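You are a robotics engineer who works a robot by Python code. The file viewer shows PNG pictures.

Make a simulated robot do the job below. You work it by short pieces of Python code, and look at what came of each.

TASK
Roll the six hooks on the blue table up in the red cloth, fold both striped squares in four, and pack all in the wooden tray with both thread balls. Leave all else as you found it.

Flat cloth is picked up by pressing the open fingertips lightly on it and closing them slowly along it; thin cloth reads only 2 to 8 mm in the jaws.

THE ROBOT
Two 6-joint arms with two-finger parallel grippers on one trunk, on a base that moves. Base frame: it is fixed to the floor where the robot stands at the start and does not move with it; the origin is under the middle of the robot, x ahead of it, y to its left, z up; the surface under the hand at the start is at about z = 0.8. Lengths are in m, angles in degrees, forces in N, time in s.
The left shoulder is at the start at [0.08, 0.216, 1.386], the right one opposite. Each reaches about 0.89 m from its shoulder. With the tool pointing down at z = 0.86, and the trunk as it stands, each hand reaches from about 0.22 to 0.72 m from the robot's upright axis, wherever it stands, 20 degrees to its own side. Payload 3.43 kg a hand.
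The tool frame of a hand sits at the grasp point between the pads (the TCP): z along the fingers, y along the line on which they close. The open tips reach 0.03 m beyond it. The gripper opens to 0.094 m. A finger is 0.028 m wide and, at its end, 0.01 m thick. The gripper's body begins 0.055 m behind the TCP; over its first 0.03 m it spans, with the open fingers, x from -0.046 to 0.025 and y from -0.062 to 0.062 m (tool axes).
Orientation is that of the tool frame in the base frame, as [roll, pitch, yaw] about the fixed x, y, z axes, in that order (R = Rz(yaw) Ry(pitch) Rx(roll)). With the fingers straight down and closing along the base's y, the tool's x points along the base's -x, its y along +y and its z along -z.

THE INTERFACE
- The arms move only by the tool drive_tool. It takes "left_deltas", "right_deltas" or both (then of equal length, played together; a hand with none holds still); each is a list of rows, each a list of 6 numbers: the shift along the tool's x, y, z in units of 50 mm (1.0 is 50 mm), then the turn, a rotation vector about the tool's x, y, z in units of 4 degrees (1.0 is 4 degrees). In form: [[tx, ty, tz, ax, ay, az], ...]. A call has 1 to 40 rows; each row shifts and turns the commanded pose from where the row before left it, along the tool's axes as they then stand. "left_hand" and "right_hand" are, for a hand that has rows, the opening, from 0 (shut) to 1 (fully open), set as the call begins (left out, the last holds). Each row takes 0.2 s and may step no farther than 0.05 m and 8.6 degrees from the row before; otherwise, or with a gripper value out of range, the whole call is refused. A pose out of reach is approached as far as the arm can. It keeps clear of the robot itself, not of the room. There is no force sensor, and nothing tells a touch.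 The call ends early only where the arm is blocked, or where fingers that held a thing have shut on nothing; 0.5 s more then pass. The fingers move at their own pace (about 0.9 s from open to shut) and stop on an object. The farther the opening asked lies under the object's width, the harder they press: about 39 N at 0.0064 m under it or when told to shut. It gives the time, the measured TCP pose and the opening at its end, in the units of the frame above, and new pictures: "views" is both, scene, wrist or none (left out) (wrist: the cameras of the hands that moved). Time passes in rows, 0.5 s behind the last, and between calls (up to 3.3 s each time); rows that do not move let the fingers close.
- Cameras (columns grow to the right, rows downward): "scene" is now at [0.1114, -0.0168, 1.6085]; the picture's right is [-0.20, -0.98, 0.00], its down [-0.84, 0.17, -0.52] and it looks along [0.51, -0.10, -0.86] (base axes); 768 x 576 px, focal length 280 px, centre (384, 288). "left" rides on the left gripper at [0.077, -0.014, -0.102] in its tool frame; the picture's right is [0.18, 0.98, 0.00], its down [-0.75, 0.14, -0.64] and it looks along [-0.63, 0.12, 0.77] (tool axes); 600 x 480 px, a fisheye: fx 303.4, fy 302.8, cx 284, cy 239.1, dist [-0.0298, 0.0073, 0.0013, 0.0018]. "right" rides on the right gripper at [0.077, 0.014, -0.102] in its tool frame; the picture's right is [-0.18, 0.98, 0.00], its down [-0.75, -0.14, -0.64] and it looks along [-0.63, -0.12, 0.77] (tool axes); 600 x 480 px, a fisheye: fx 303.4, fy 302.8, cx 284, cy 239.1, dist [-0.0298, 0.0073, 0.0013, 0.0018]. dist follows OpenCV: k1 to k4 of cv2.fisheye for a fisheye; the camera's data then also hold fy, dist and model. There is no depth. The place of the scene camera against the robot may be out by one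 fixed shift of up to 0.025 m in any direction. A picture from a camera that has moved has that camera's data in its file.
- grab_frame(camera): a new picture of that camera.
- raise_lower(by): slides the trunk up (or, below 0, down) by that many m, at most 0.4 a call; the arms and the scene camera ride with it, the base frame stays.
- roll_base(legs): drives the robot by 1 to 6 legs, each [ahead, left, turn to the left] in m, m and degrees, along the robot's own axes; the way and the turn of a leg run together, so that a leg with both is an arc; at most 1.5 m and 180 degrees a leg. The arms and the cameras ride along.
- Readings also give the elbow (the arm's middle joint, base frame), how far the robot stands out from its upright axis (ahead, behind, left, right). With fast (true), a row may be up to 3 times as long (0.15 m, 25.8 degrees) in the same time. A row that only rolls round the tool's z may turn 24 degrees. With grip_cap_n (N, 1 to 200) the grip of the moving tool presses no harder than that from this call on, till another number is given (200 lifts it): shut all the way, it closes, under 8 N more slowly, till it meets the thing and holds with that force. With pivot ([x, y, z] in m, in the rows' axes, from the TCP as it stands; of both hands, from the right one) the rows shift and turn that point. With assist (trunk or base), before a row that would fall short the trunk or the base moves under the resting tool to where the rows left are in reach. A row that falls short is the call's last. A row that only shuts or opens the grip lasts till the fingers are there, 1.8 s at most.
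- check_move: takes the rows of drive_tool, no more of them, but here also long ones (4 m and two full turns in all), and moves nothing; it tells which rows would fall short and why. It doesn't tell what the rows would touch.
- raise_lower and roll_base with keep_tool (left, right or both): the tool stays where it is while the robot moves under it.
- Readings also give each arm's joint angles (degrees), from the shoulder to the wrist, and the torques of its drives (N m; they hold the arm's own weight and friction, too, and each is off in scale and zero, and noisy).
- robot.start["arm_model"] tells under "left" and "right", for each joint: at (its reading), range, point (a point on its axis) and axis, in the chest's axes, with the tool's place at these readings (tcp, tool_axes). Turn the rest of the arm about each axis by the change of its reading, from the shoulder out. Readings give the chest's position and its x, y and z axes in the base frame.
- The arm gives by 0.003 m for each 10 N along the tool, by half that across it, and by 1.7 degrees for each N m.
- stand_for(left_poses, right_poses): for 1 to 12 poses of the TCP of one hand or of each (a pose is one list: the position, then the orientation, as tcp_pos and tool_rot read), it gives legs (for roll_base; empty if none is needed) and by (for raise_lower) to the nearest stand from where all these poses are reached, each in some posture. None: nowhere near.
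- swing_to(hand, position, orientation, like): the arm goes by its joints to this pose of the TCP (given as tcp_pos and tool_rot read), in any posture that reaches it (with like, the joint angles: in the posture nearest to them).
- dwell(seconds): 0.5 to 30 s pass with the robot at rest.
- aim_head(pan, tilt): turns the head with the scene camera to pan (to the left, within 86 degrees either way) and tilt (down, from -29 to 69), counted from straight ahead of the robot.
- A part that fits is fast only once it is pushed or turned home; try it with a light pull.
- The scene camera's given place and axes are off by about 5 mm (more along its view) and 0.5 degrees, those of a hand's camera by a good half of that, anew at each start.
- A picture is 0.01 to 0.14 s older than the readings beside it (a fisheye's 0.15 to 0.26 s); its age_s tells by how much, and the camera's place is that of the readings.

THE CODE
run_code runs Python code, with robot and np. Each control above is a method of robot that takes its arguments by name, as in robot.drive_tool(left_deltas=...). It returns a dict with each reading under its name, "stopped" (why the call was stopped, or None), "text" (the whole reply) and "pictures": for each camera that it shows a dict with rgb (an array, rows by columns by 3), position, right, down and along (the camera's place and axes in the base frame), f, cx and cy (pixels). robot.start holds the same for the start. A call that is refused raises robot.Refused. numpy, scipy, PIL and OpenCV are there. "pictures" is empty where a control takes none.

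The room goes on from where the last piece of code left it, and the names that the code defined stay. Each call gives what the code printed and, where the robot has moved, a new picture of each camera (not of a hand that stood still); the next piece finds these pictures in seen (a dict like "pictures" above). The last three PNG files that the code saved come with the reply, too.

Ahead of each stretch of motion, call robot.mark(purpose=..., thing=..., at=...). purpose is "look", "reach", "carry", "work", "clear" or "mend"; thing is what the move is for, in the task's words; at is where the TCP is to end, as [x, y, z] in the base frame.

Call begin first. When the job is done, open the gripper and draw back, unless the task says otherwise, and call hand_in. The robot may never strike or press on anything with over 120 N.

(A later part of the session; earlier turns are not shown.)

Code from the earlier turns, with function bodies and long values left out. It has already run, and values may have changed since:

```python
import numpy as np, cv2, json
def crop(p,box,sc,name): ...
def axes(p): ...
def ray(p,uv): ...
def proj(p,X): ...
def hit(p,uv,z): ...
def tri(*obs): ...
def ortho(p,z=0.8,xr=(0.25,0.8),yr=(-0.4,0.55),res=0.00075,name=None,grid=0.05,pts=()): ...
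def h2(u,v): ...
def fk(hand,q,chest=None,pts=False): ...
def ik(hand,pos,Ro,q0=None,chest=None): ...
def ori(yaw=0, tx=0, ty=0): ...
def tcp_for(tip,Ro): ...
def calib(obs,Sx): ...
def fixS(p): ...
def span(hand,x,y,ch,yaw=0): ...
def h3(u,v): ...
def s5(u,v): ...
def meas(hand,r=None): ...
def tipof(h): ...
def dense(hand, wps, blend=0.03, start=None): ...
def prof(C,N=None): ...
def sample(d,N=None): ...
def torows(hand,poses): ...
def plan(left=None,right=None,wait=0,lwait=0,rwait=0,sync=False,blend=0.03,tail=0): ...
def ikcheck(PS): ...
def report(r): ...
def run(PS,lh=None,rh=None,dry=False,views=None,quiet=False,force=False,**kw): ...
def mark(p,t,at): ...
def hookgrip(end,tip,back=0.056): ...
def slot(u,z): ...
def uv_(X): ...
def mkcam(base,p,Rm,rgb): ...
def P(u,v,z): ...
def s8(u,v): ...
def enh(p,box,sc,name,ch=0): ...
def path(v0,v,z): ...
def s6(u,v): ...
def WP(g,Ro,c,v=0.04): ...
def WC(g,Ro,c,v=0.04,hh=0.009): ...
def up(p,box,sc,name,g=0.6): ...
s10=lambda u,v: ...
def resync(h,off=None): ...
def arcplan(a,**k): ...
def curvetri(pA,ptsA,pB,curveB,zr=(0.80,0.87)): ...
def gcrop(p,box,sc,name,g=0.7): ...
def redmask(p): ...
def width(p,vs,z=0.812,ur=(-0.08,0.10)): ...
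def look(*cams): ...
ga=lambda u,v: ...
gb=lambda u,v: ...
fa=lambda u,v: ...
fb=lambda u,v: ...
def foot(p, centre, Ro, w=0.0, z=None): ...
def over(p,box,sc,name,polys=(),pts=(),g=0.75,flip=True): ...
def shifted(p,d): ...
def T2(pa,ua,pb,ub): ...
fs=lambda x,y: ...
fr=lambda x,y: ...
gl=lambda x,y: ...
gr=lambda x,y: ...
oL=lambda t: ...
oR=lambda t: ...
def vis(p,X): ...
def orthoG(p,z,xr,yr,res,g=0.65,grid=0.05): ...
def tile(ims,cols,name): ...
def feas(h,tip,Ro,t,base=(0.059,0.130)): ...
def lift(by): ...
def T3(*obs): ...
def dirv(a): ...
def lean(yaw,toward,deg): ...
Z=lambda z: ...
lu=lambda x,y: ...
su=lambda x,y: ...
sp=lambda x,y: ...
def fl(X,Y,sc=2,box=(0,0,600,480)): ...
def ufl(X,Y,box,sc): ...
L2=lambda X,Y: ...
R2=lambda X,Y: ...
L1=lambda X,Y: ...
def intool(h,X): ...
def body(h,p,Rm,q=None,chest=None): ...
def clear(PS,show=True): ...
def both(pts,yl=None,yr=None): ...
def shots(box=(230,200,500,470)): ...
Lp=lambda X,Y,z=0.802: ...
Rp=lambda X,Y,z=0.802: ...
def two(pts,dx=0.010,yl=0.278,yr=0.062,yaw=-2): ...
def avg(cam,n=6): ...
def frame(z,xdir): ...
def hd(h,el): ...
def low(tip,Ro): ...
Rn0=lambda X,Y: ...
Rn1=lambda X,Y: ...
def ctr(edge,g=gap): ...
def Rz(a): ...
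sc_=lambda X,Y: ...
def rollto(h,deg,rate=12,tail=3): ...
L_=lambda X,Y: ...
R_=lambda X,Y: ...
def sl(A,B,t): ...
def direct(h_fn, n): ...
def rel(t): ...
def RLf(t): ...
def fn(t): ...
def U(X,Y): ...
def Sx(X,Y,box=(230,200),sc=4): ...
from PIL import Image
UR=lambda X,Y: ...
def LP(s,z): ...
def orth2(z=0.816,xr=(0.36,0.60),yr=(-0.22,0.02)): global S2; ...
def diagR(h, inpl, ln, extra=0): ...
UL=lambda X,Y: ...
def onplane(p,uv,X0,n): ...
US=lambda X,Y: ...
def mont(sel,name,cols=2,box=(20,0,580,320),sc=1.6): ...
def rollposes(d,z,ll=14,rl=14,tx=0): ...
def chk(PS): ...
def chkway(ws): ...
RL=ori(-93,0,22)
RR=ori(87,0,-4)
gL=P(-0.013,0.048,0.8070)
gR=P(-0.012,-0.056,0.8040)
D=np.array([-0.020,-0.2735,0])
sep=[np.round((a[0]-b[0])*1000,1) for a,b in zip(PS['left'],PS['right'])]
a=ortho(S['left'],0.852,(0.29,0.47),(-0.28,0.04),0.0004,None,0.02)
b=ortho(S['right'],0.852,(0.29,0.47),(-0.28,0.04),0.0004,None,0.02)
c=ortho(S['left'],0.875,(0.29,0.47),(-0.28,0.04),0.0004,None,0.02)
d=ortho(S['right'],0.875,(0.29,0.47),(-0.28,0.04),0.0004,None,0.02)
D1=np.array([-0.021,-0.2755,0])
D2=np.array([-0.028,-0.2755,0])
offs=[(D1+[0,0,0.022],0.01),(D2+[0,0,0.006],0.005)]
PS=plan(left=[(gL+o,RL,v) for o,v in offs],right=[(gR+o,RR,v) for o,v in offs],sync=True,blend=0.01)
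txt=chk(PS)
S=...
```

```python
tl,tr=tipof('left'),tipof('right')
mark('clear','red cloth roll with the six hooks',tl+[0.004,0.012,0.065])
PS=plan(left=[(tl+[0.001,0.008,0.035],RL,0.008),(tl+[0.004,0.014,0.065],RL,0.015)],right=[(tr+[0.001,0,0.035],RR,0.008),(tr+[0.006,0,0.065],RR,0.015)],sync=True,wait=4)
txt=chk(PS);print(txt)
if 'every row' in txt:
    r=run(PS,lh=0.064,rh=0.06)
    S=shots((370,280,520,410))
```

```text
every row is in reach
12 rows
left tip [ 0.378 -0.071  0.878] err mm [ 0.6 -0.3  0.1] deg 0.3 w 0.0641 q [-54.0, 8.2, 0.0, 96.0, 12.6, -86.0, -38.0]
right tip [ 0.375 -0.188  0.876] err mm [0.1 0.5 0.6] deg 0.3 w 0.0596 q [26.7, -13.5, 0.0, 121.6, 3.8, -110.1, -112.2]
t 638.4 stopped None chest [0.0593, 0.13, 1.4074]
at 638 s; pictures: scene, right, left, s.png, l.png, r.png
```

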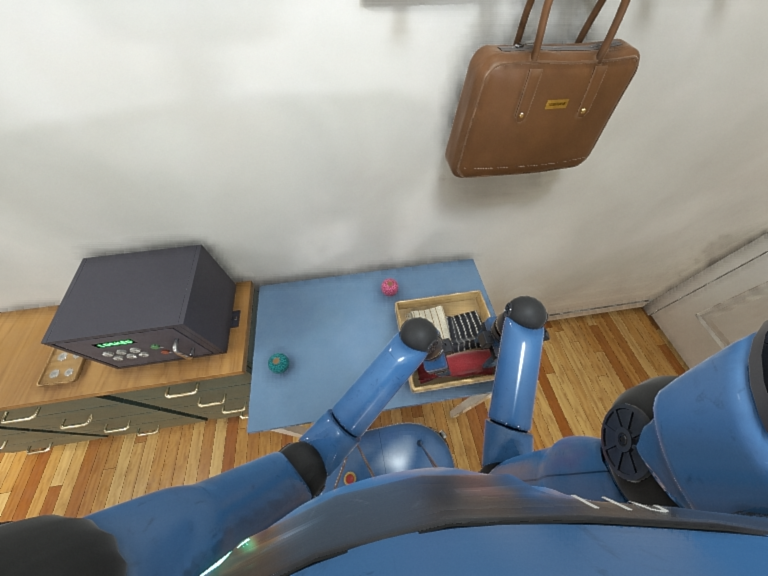

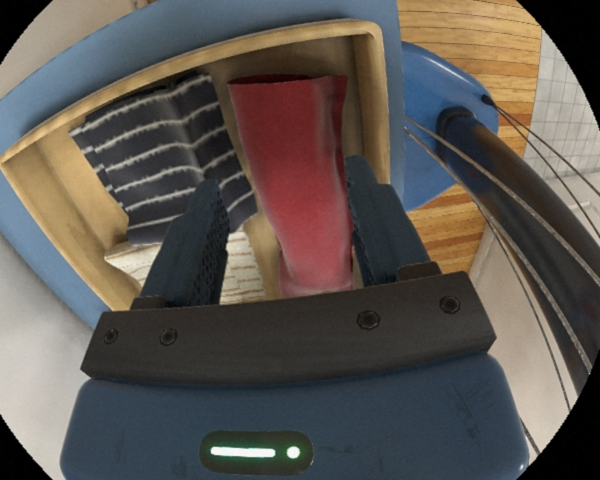

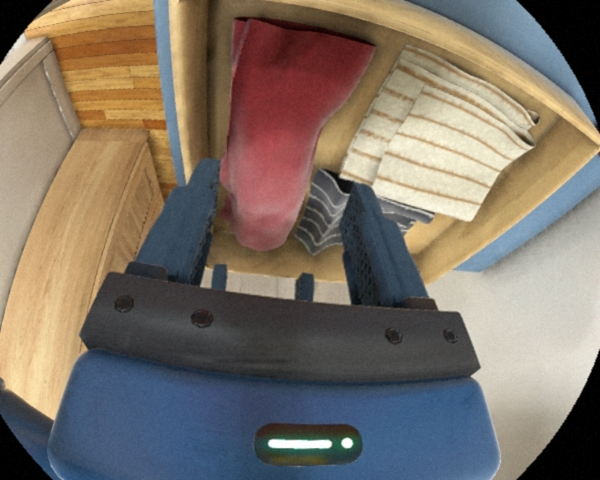

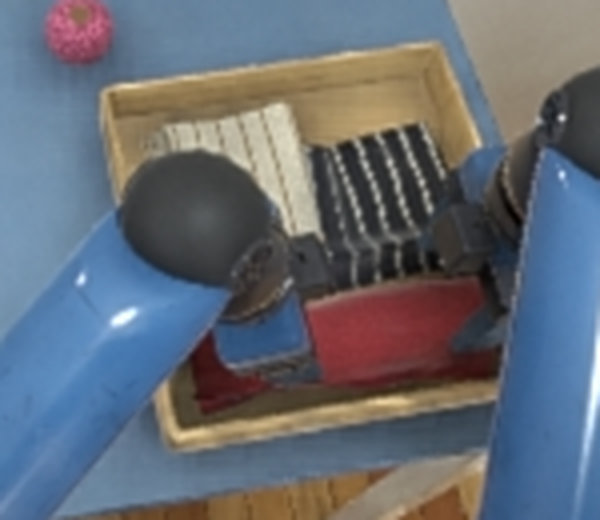

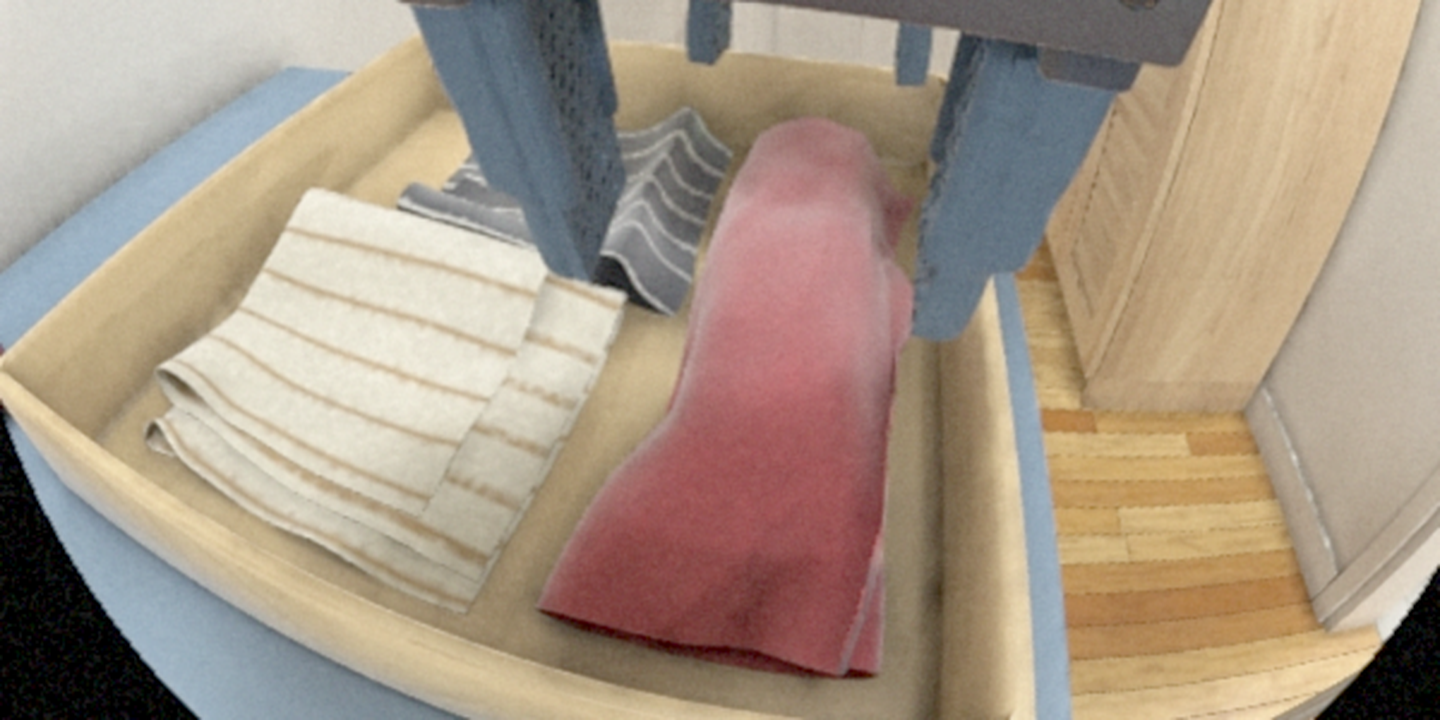

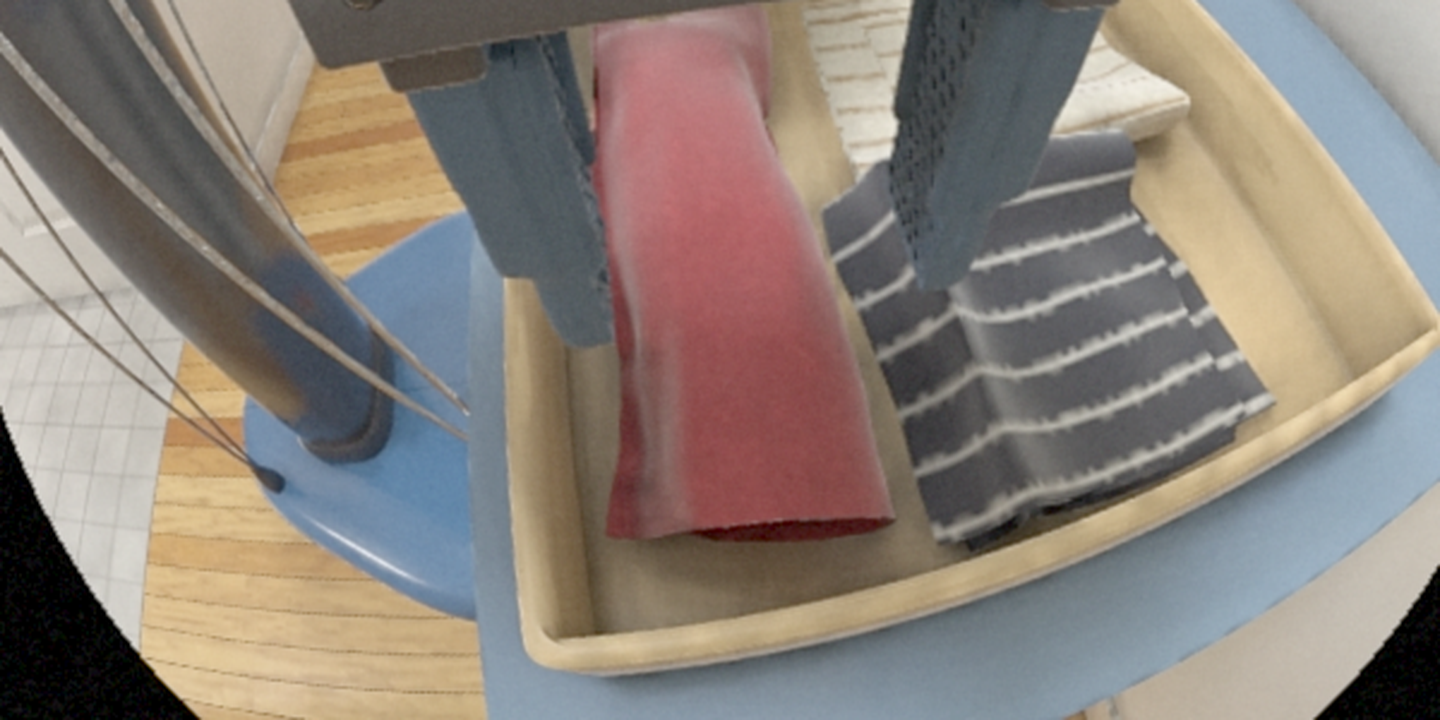

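```python
def tri(pairs):
    A=np.zeros((3,3));b=np.zeros(3);rs=[]
    for p,uv in pairs:
        o=np.array(p['position']);d=hit(p,uv,o[2]-1)-o;d/=np.linalg.norm(d);M=np.eye(3)-np.outer(d,d);A+=M;b+=M@o;rs.append((M,o))
    x=np.linalg.solve(A,b);return x,[round(float(np.linalg.norm(M@(x-o))),4) for M,o in rs]
print('peak',tri([(S['left'],U(690,108)),(S['right'],U(1008,490))]))
print('near corner',tri([(S['left'],U(733,152)),(S['right'],U(936,541))]))
print('near crease corner',tri([(S['left'],U(672,314)),(S['right'],U(823,208))]))
a=ortho(S['left'],0.81,(0.31,0.60),(-0.28,0.03),0.0004,None,0.02);b=ortho(S['right'],0.81,(0.31,0.60),(-0.28,0.03),0.0004,None,0.02)
Image.fromarray(np.hstack([np.array(a),np.array(b)])).save('o.png')
up(S['left'],(280,190,460,280),8,'l.png')
```

```text
peak (array([ 0.426, -0.241,  0.829]), [0.0016, 0.0016])
near corner (array([ 0.408, -0.245,  0.807]), [0.0003, 0.0003])
near crease corner (array([ 0.411, -0.127,  0.809]), [0.0005, 0.0005])
at 638 s; pictures: o.png, l.png
```

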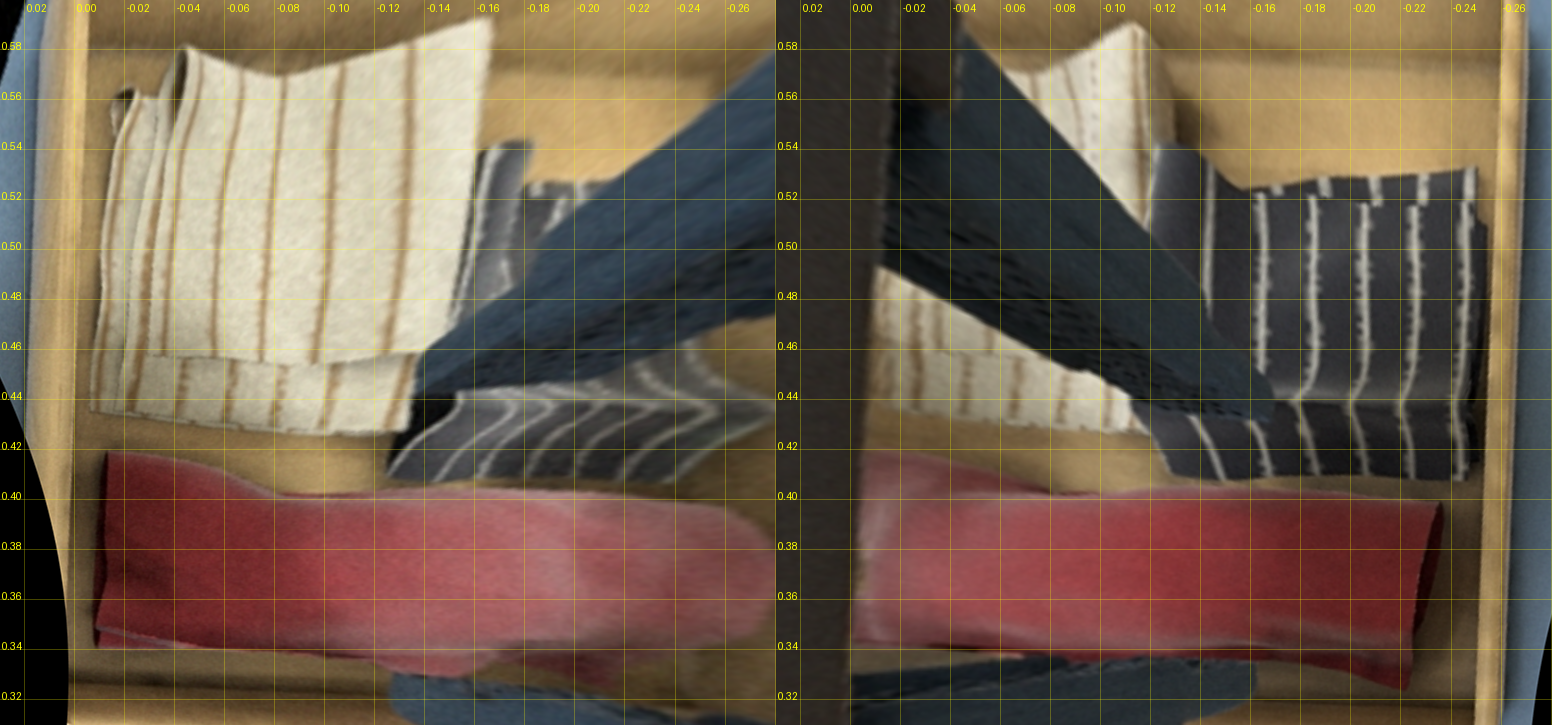

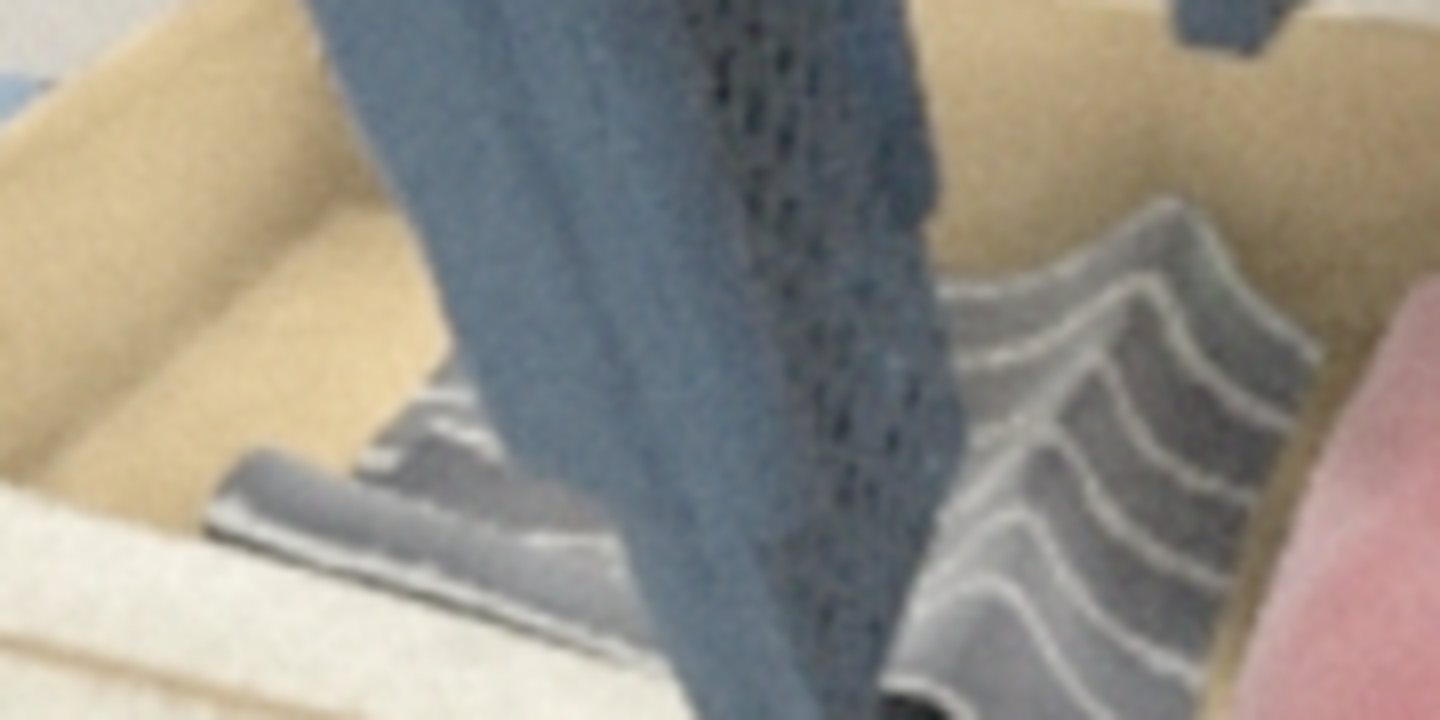

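```python
def tri(*obs):
    A=np.zeros((3,3));b=np.zeros(3);rs=[]
    for p,uv in obs:
        o=np.array(p['position']);d=hit(p,uv,o[2]-1)-o;d/=np.linalg.norm(d);M=np.eye(3)-np.outer(d,d);A+=M;b+=M@o;rs.append((M,o))
    x=np.linalg.solve(A,b);return x,[float(np.linalg.norm(M@(x-o))) for M,o in rs]
RT=ori(-2,0,0);LT=ori(0,0,0)
pr=np.array([0.427,-0.193,0.842]);pl=np.array([0.470,0.378,0.875])
mark('reach','dark striped square (pleat); teal thread ball',pr)
PS=plan(left=[(np.array([0.41,0.05,0.895]),ori(-68,0,15),0.04),(np.array([0.46,0.33,0.895]),ori(-10,0,2),0.04),(pl,LT,0.02)],
        right=[(np.array([0.415,-0.193,0.872]),ori(15,0,0),0.02),(pr,RT,0.012)],rwait=2)
print(clear(PS,False),len(PS['left']));txt=chk(PS);print(txt)
if 'every row' in txt:
    r=run(PS,lh=0.082,rh=0.056)
    S=shots((240,270,520,410))
```

```text
(0, np.float64(0.085), 'body', 'fore', np.float64(0.136)) 15
every row is in reach
15 rows
left tip [0.47  0.379 0.876] err mm [0.2 0.6 0.8] deg 0.1 w 0.082 q [5.7, -2.7, 0.0, 111.5, 0.0, -108.7, -5.8]
right tip [ 0.427 -0.192  0.843] err mm [0.1 0.7 0.7] deg 0.2 w 0.0566 q [20.4, -7.5, 0.0, 110.4, 0.0, -102.8, -18.1]
t 641.9 stopped None chest [0.0593, 0.1301, 1.4074]
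at 642 s; pictures: scene, right, left, s.png, l.png, r.png
```

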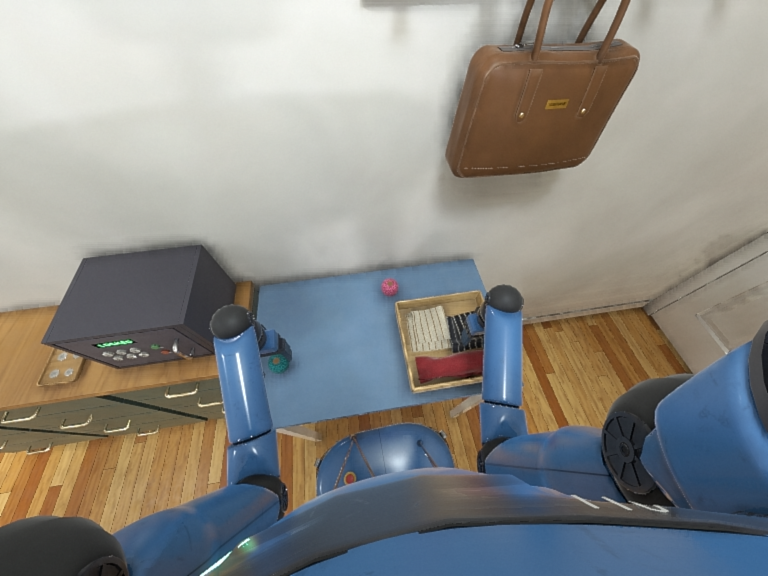

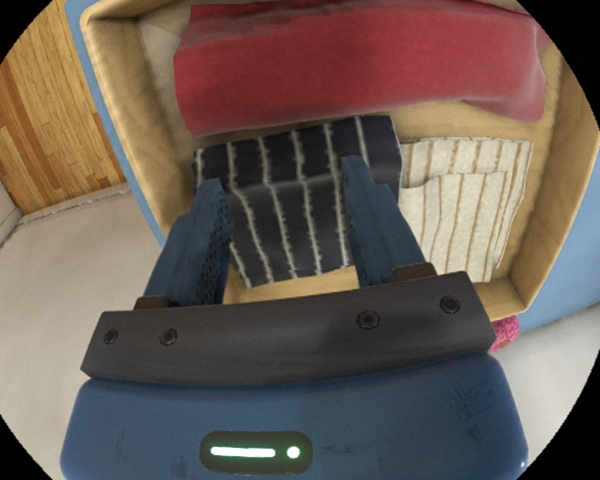

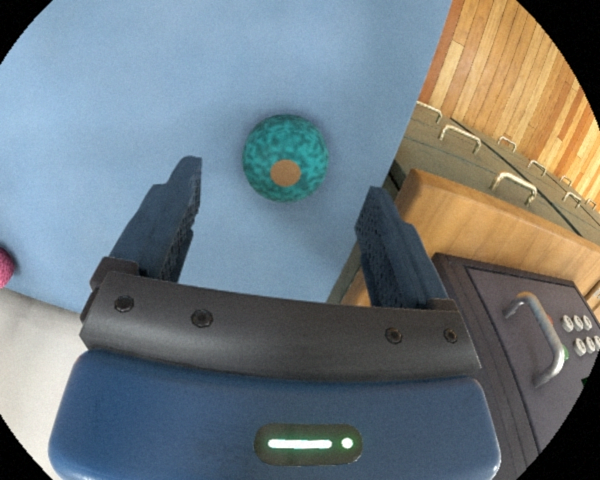

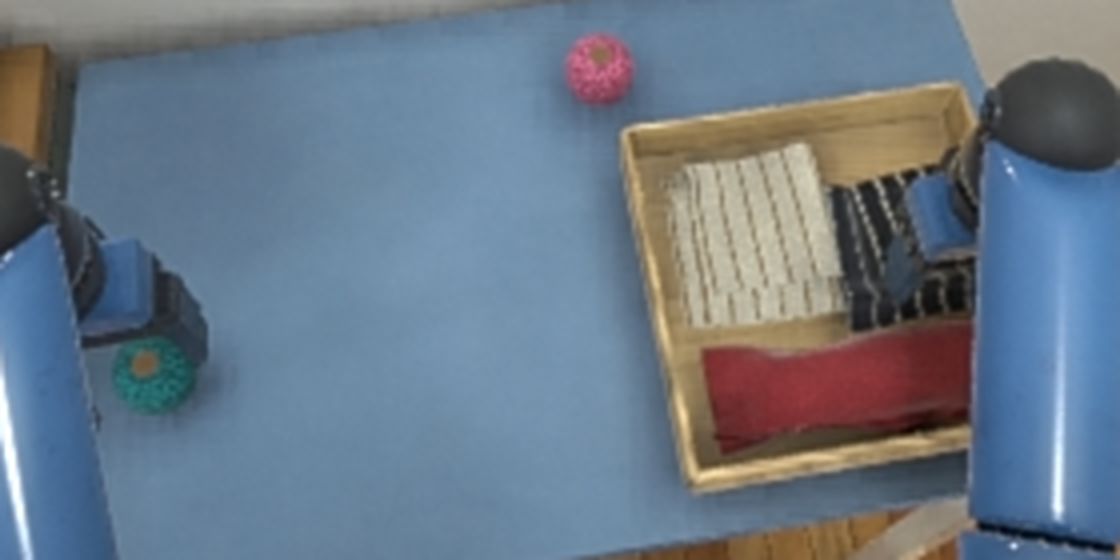

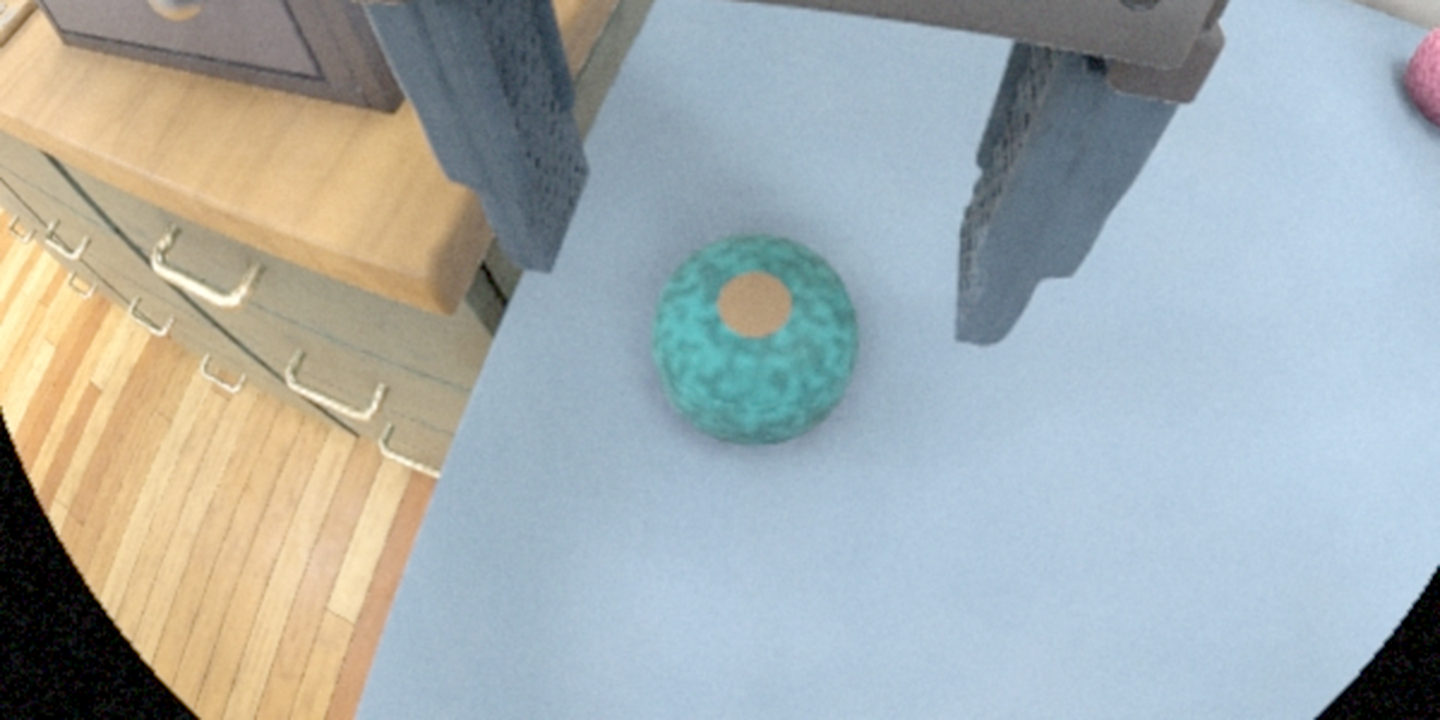

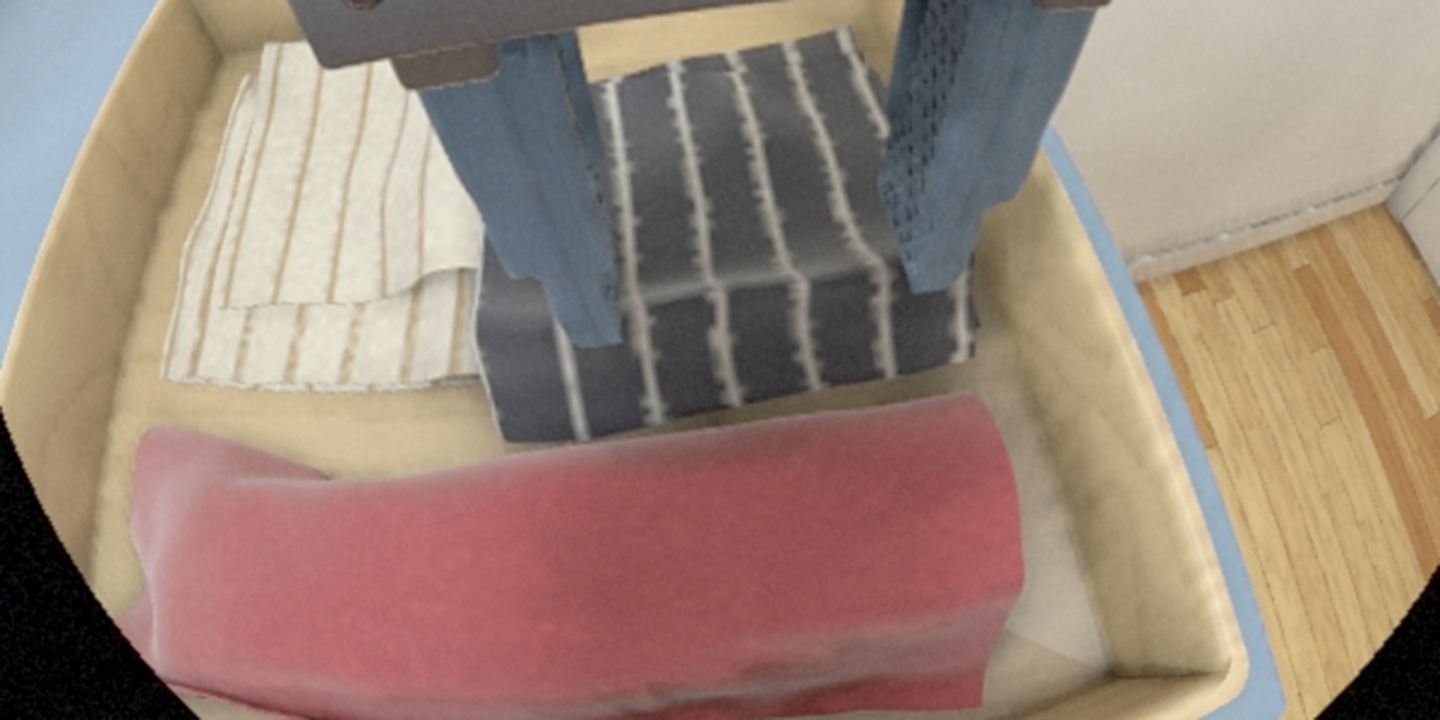

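```python
sc=fixS(S['scene'])
print('teal top',T3((S['left'],U(755,305)),(sc,Sx(145,362,(240,270)))))
print('teal ctr',T3((S['left'],U(756,340)),(sc,Sx(154,374,(240,270)))))
for z in(0.822,0.825): 
    c=hit(S['left'],U(756,340),z);print(z,c,np.linalg.norm(hit(S['left'],U(654,338),z)-hit(S['left'],U(858,338),z)))
for z in(0.844,0.848,0.852): print(z,hit(S['left'],U(755,305),z))
print('pink',hit(sc,Sx(600,68,(240,270)),0.824),hit(sc,Sx(600,53,(240,270)),0.848))
for z in (0.822,0.828):print('ridge',[np.round(hit(S['right'],U(*q),z),3) for q in((640,305),(715,288),(797,275),(877,262))])
```

```text
teal top (array([0.472, 0.38 , 0.852]), array([0.3, 0.3]))
teal ctr (array([0.468, 0.379, 0.838]), array([0.8, 0.8]))
0.822 [0.477 0.381 0.822] 0.05709492932126804
0.825 [0.475 0.38  0.825] 0.05617255566502779
0.844 [0.476 0.381 0.844]
0.848 [0.474 0.38  0.848]
0.852 [0.472 0.38  0.852]
pink [0.661 0.011 0.824] [0.661 0.011 0.848]
ridge [array([ 0.433, -0.165,  0.822]), array([ 0.434, -0.184,  0.822]), array([ 0.433, -0.204,  0.822]), array([ 0.432, -0.224,  0.822])]
ridge [array([ 0.43 , -0.166,  0.828]), array([ 0.431, -0.183,  0.828]), array([ 0.43 , -0.202,  0.828]), array([ 0.429, -0.222,  0.828])]
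at 642 s; pictures: none, as the robot has not moved
```

```python
gT=np.array([0.4745,0.3798,0.812])
mark('work','dark striped square (pleat); teal thread ball',[0.435,-0.193,0.809])
PS=plan(left=[(gT,LT,0.012)],right=[(np.array([0.430,-0.193,0.828]),RT,0.008),(np.array([0.435,-0.193,0.8085]),RT,0.005)],blend=0.008,tail=1)
txt=chk(PS);print(txt)
if 'every row' in txt:
    r=run(PS)
    S=shots((240,270,520,410))
```

```text
every row is in reach
8 rows
left tip [0.475 0.38  0.813] err mm [0.6 0.  1.2] deg 0.2 w 0.082 q [5.8, -3.1, 0.0, 100.6, -0.1, -97.4, -6.0]
right tip [ 0.435 -0.192  0.81 ] err mm [0.5 0.9 1. ] deg 0.2 w 0.0557 q [19.7, -6.6, 0.0, 103.5, -0.1, -97.0, -17.6]
t 644.1 stopped None chest [0.0594, 0.1301, 1.4074]
at 644 s; pictures: scene, right, left, s.png, l.png, r.png
```

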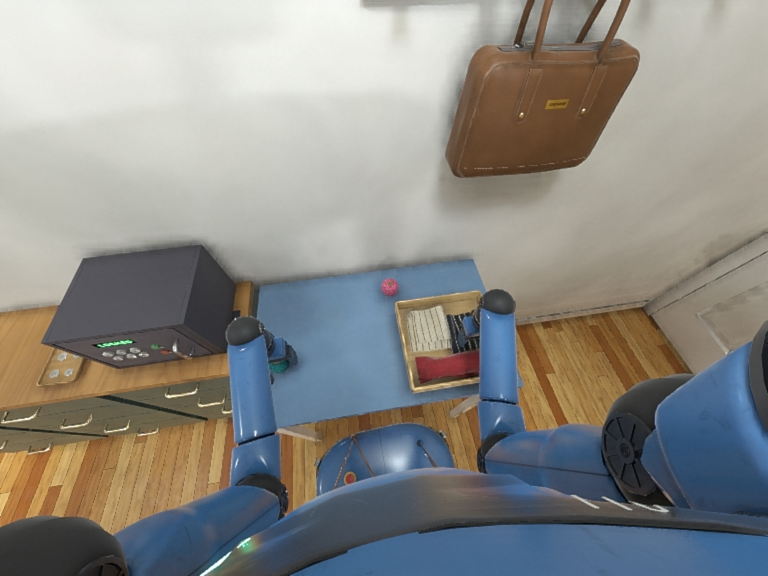

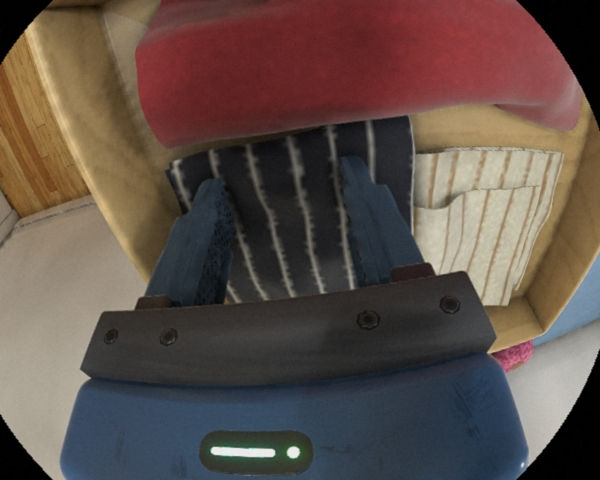

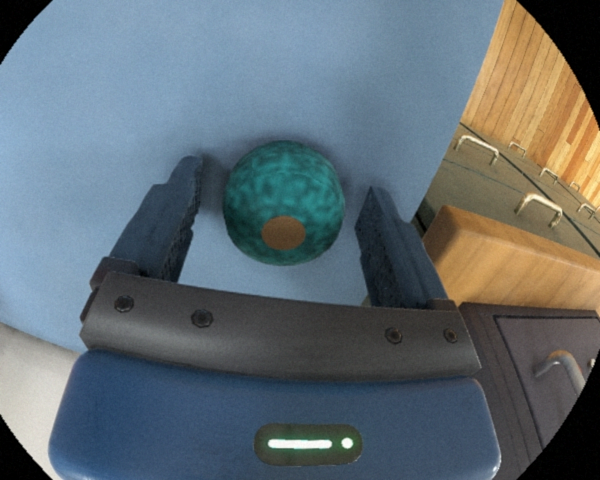

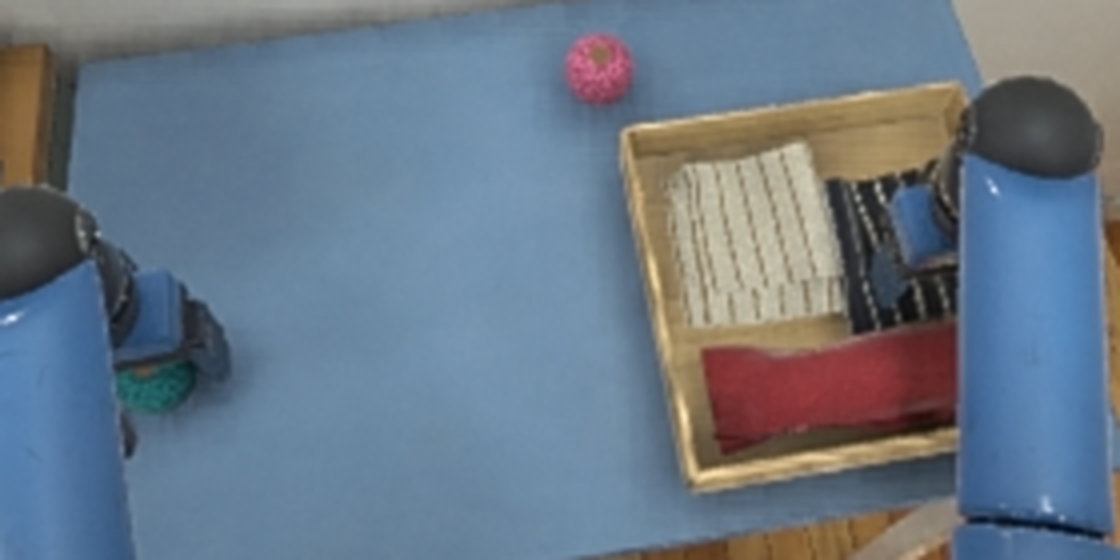

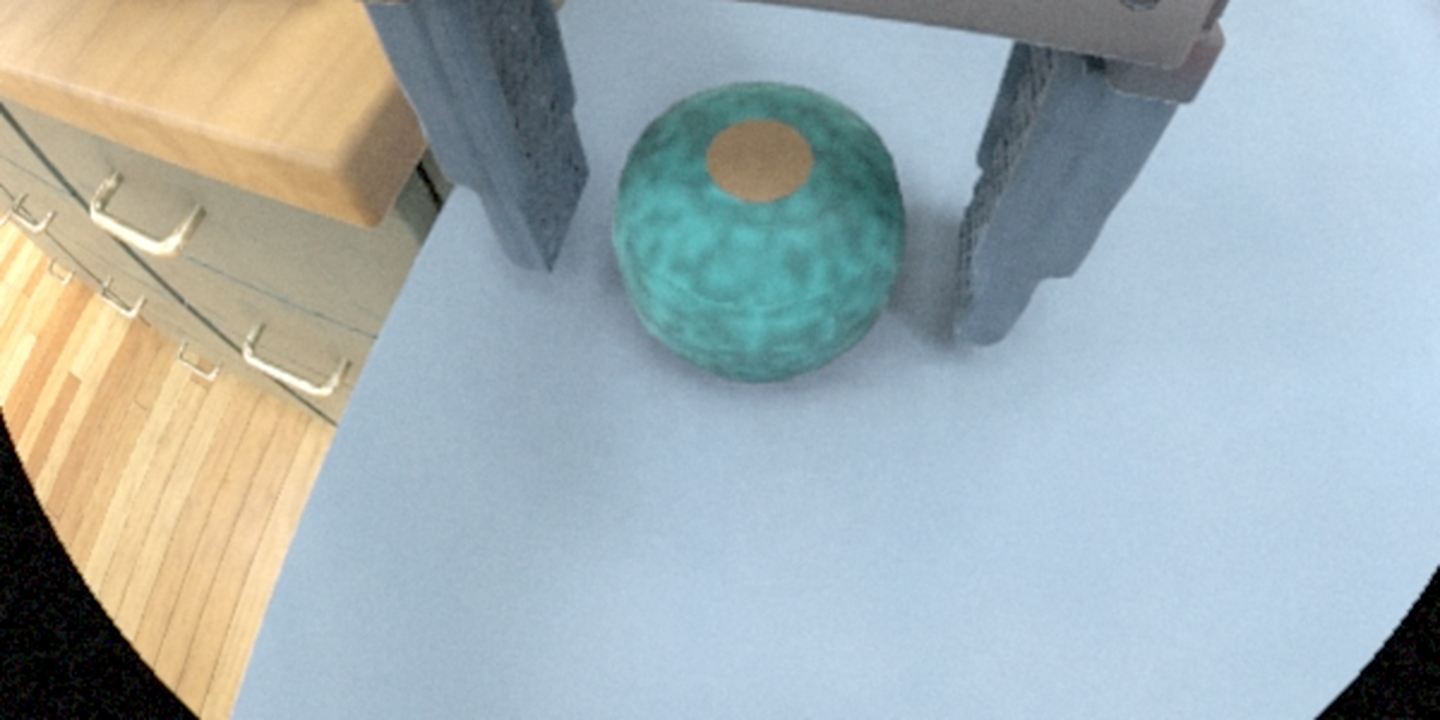

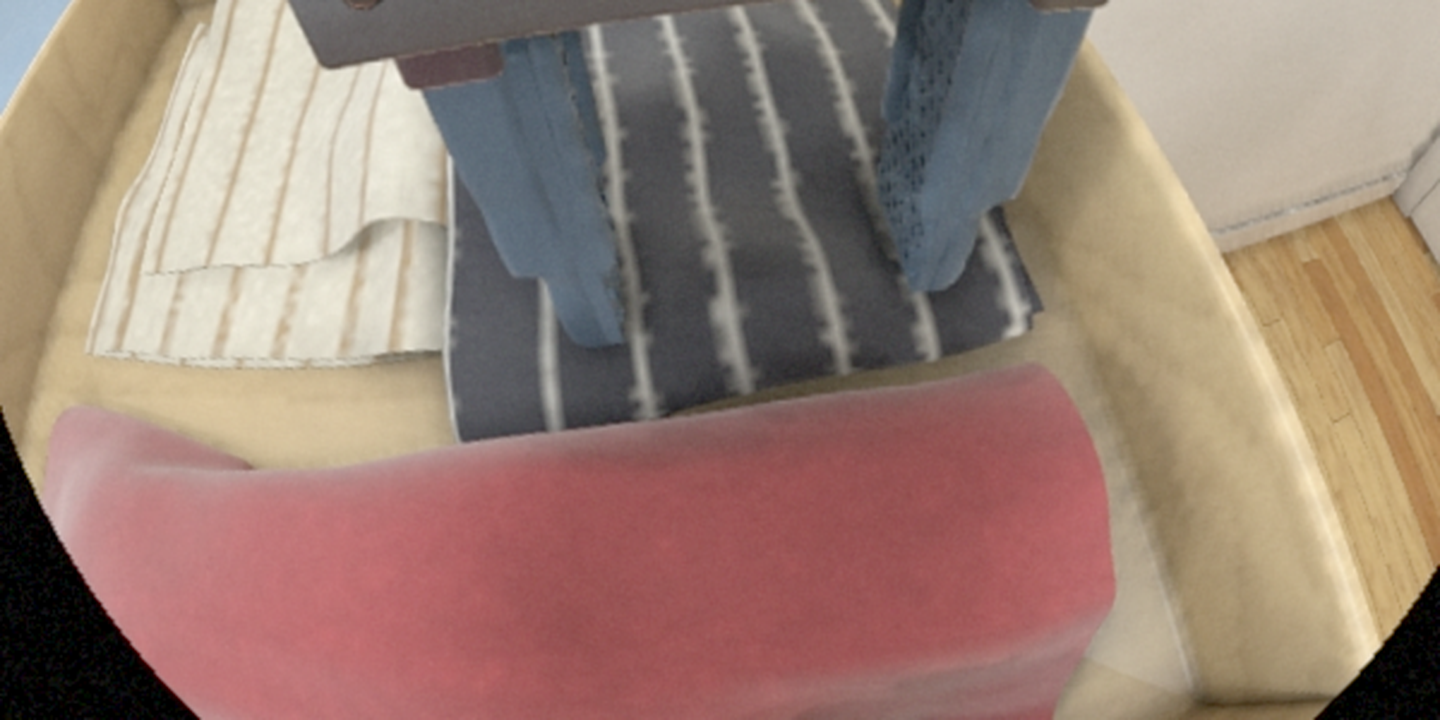

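```python
RP=ori(0,-8,0)
pp=np.array([0.654,0.011,0.876])
mark('reach','pink thread ball; teal thread ball',pp)
PS=plan(left=[],right=[(np.array([0.437,-0.193,0.835]),RT,0.012),(np.array([0.46,-0.18,0.885]),RT,0.025),(np.array([0.63,-0.005,0.892]),RP,0.04),(pp,RP,0.02)],blend=0.02)
print(clear(PS,False),len(PS['left']));txt=chk(PS);print(txt)
if 'every row' in txt:
    r=run(PS,lh=0.0,grip_cap_n=7)
    S=shots((240,270,520,410))
```

```text
(13, np.float64(0.26), 'body', 'cam', np.float64(0.415)) 14
every row is in reach
14 rows
left tip [0.476 0.38  0.814] err mm [ 1.1 -0.2  1.5] deg 0.2 w 0.0543 q [5.7, -3.0, 0.0, 100.5, -0.1, -97.5, -5.9]
right tip [0.655 0.011 0.876] err mm [ 1.5  0.3 -0.1] deg 0.3 w 0.0557 q [-11.3, 22.9, 0.0, 77.5, -1.5, -92.9, 11.3]
t 647.4 stopped None chest [0.0594, 0.1301, 1.4074]
at 647 s; pictures: scene, right, left, s.png, l.png, r.png
```

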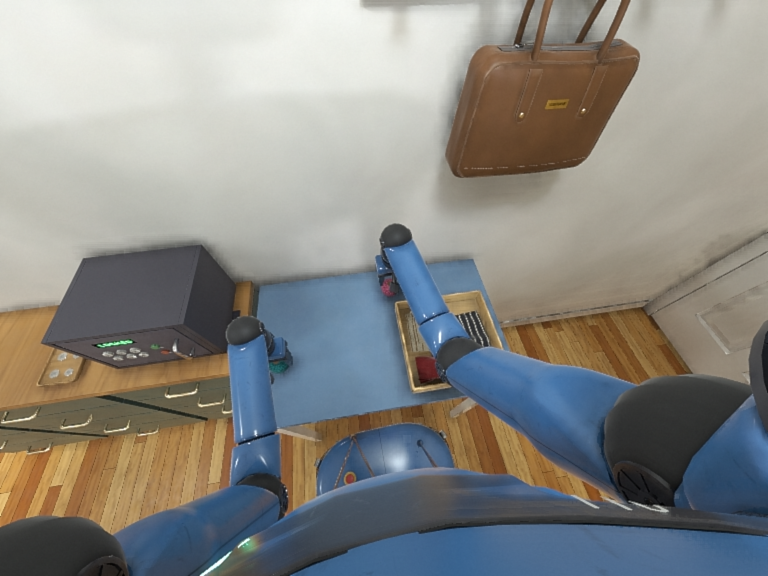

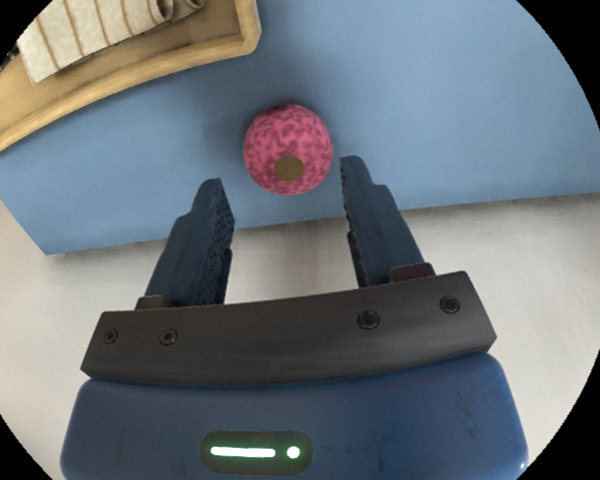

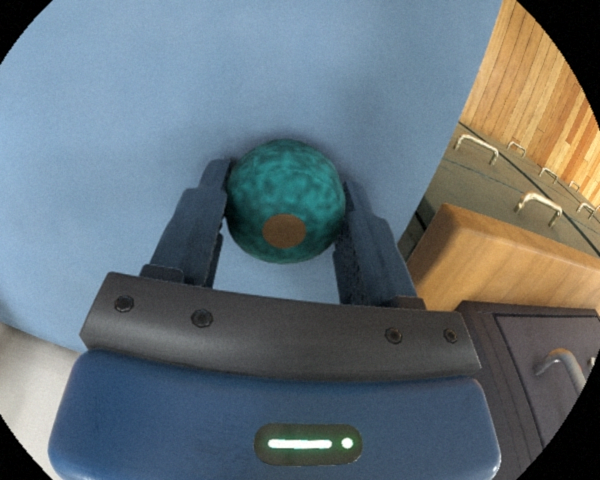

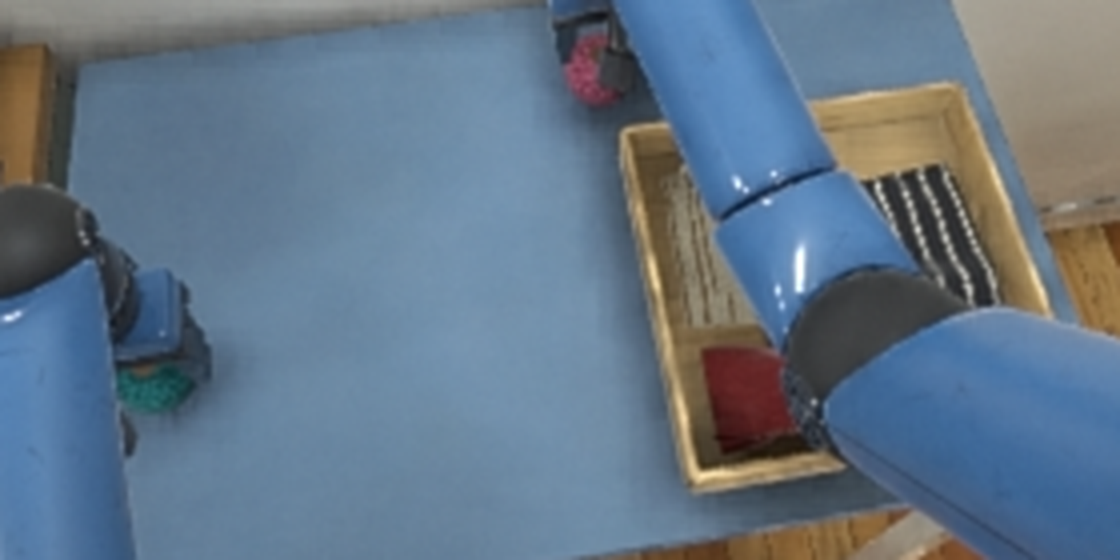

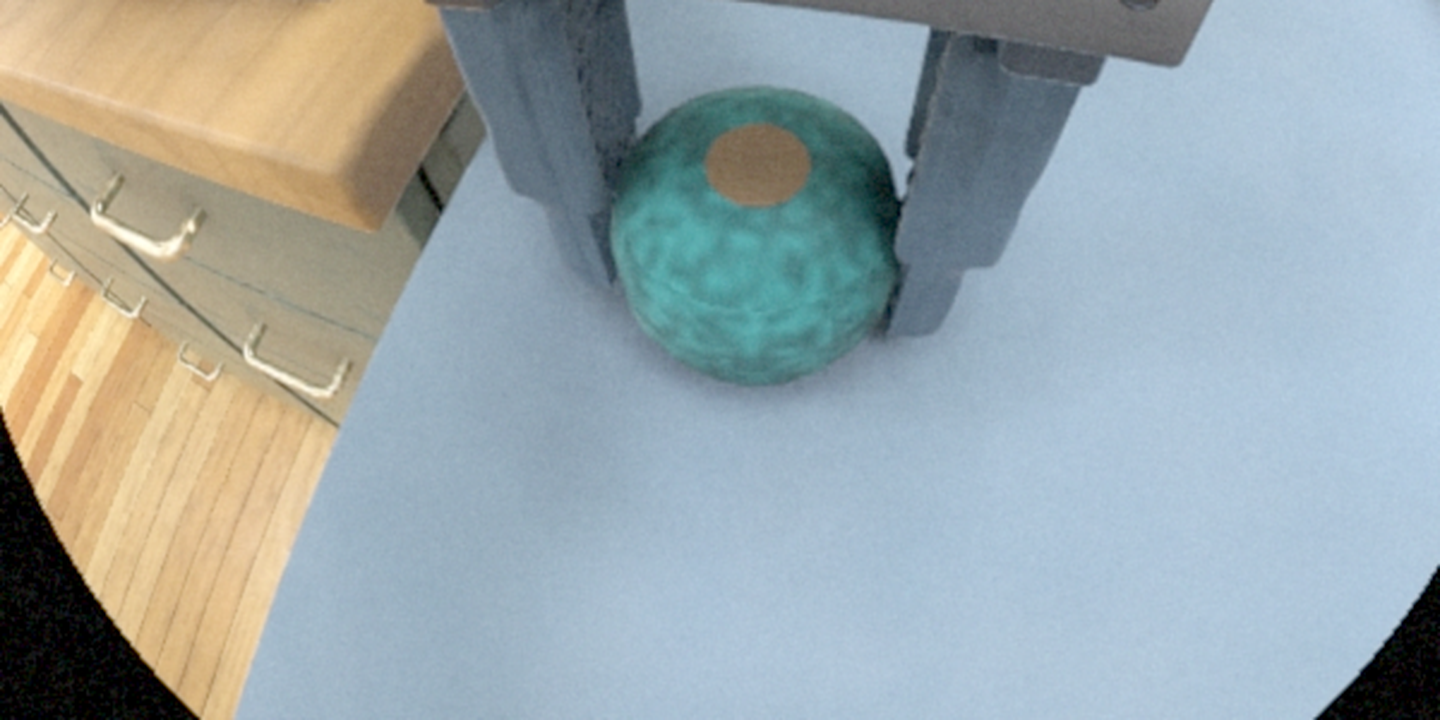

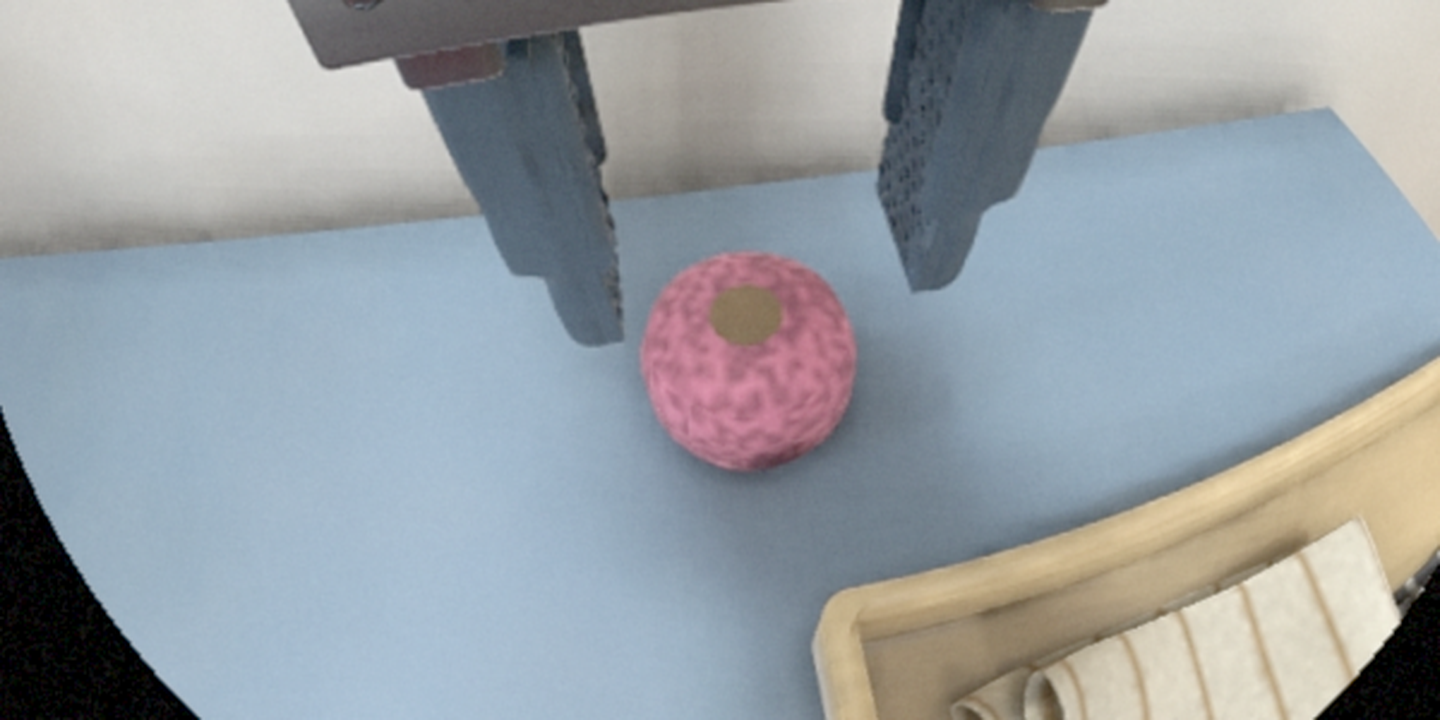

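```python
sc=fixS(S['scene'])
for z in(0.824,0.827): 
    c=hit(S['right'],U(748,360),z);print(z,c,np.linalg.norm(hit(S['right'],U(641,358),z)-hit(S['right'],U(857,358),z)))
for z in(0.848,0.852,0.856): print(z,hit(S['right'],U(745,315),z))
ortho(sc,0.808,(0.30,0.62),(-0.30,0.03),0.0004,'o.png',0.02)
```

```text
0.824 [0.662 0.014 0.824] 0.05950425422334825
0.827 [0.661 0.014 0.827] 0.0584735800739831
0.848 [0.661 0.014 0.848]
0.852 [0.659 0.014 0.852]
0.856 [0.656 0.015 0.856]
at 647 s; pictures: o.png
```

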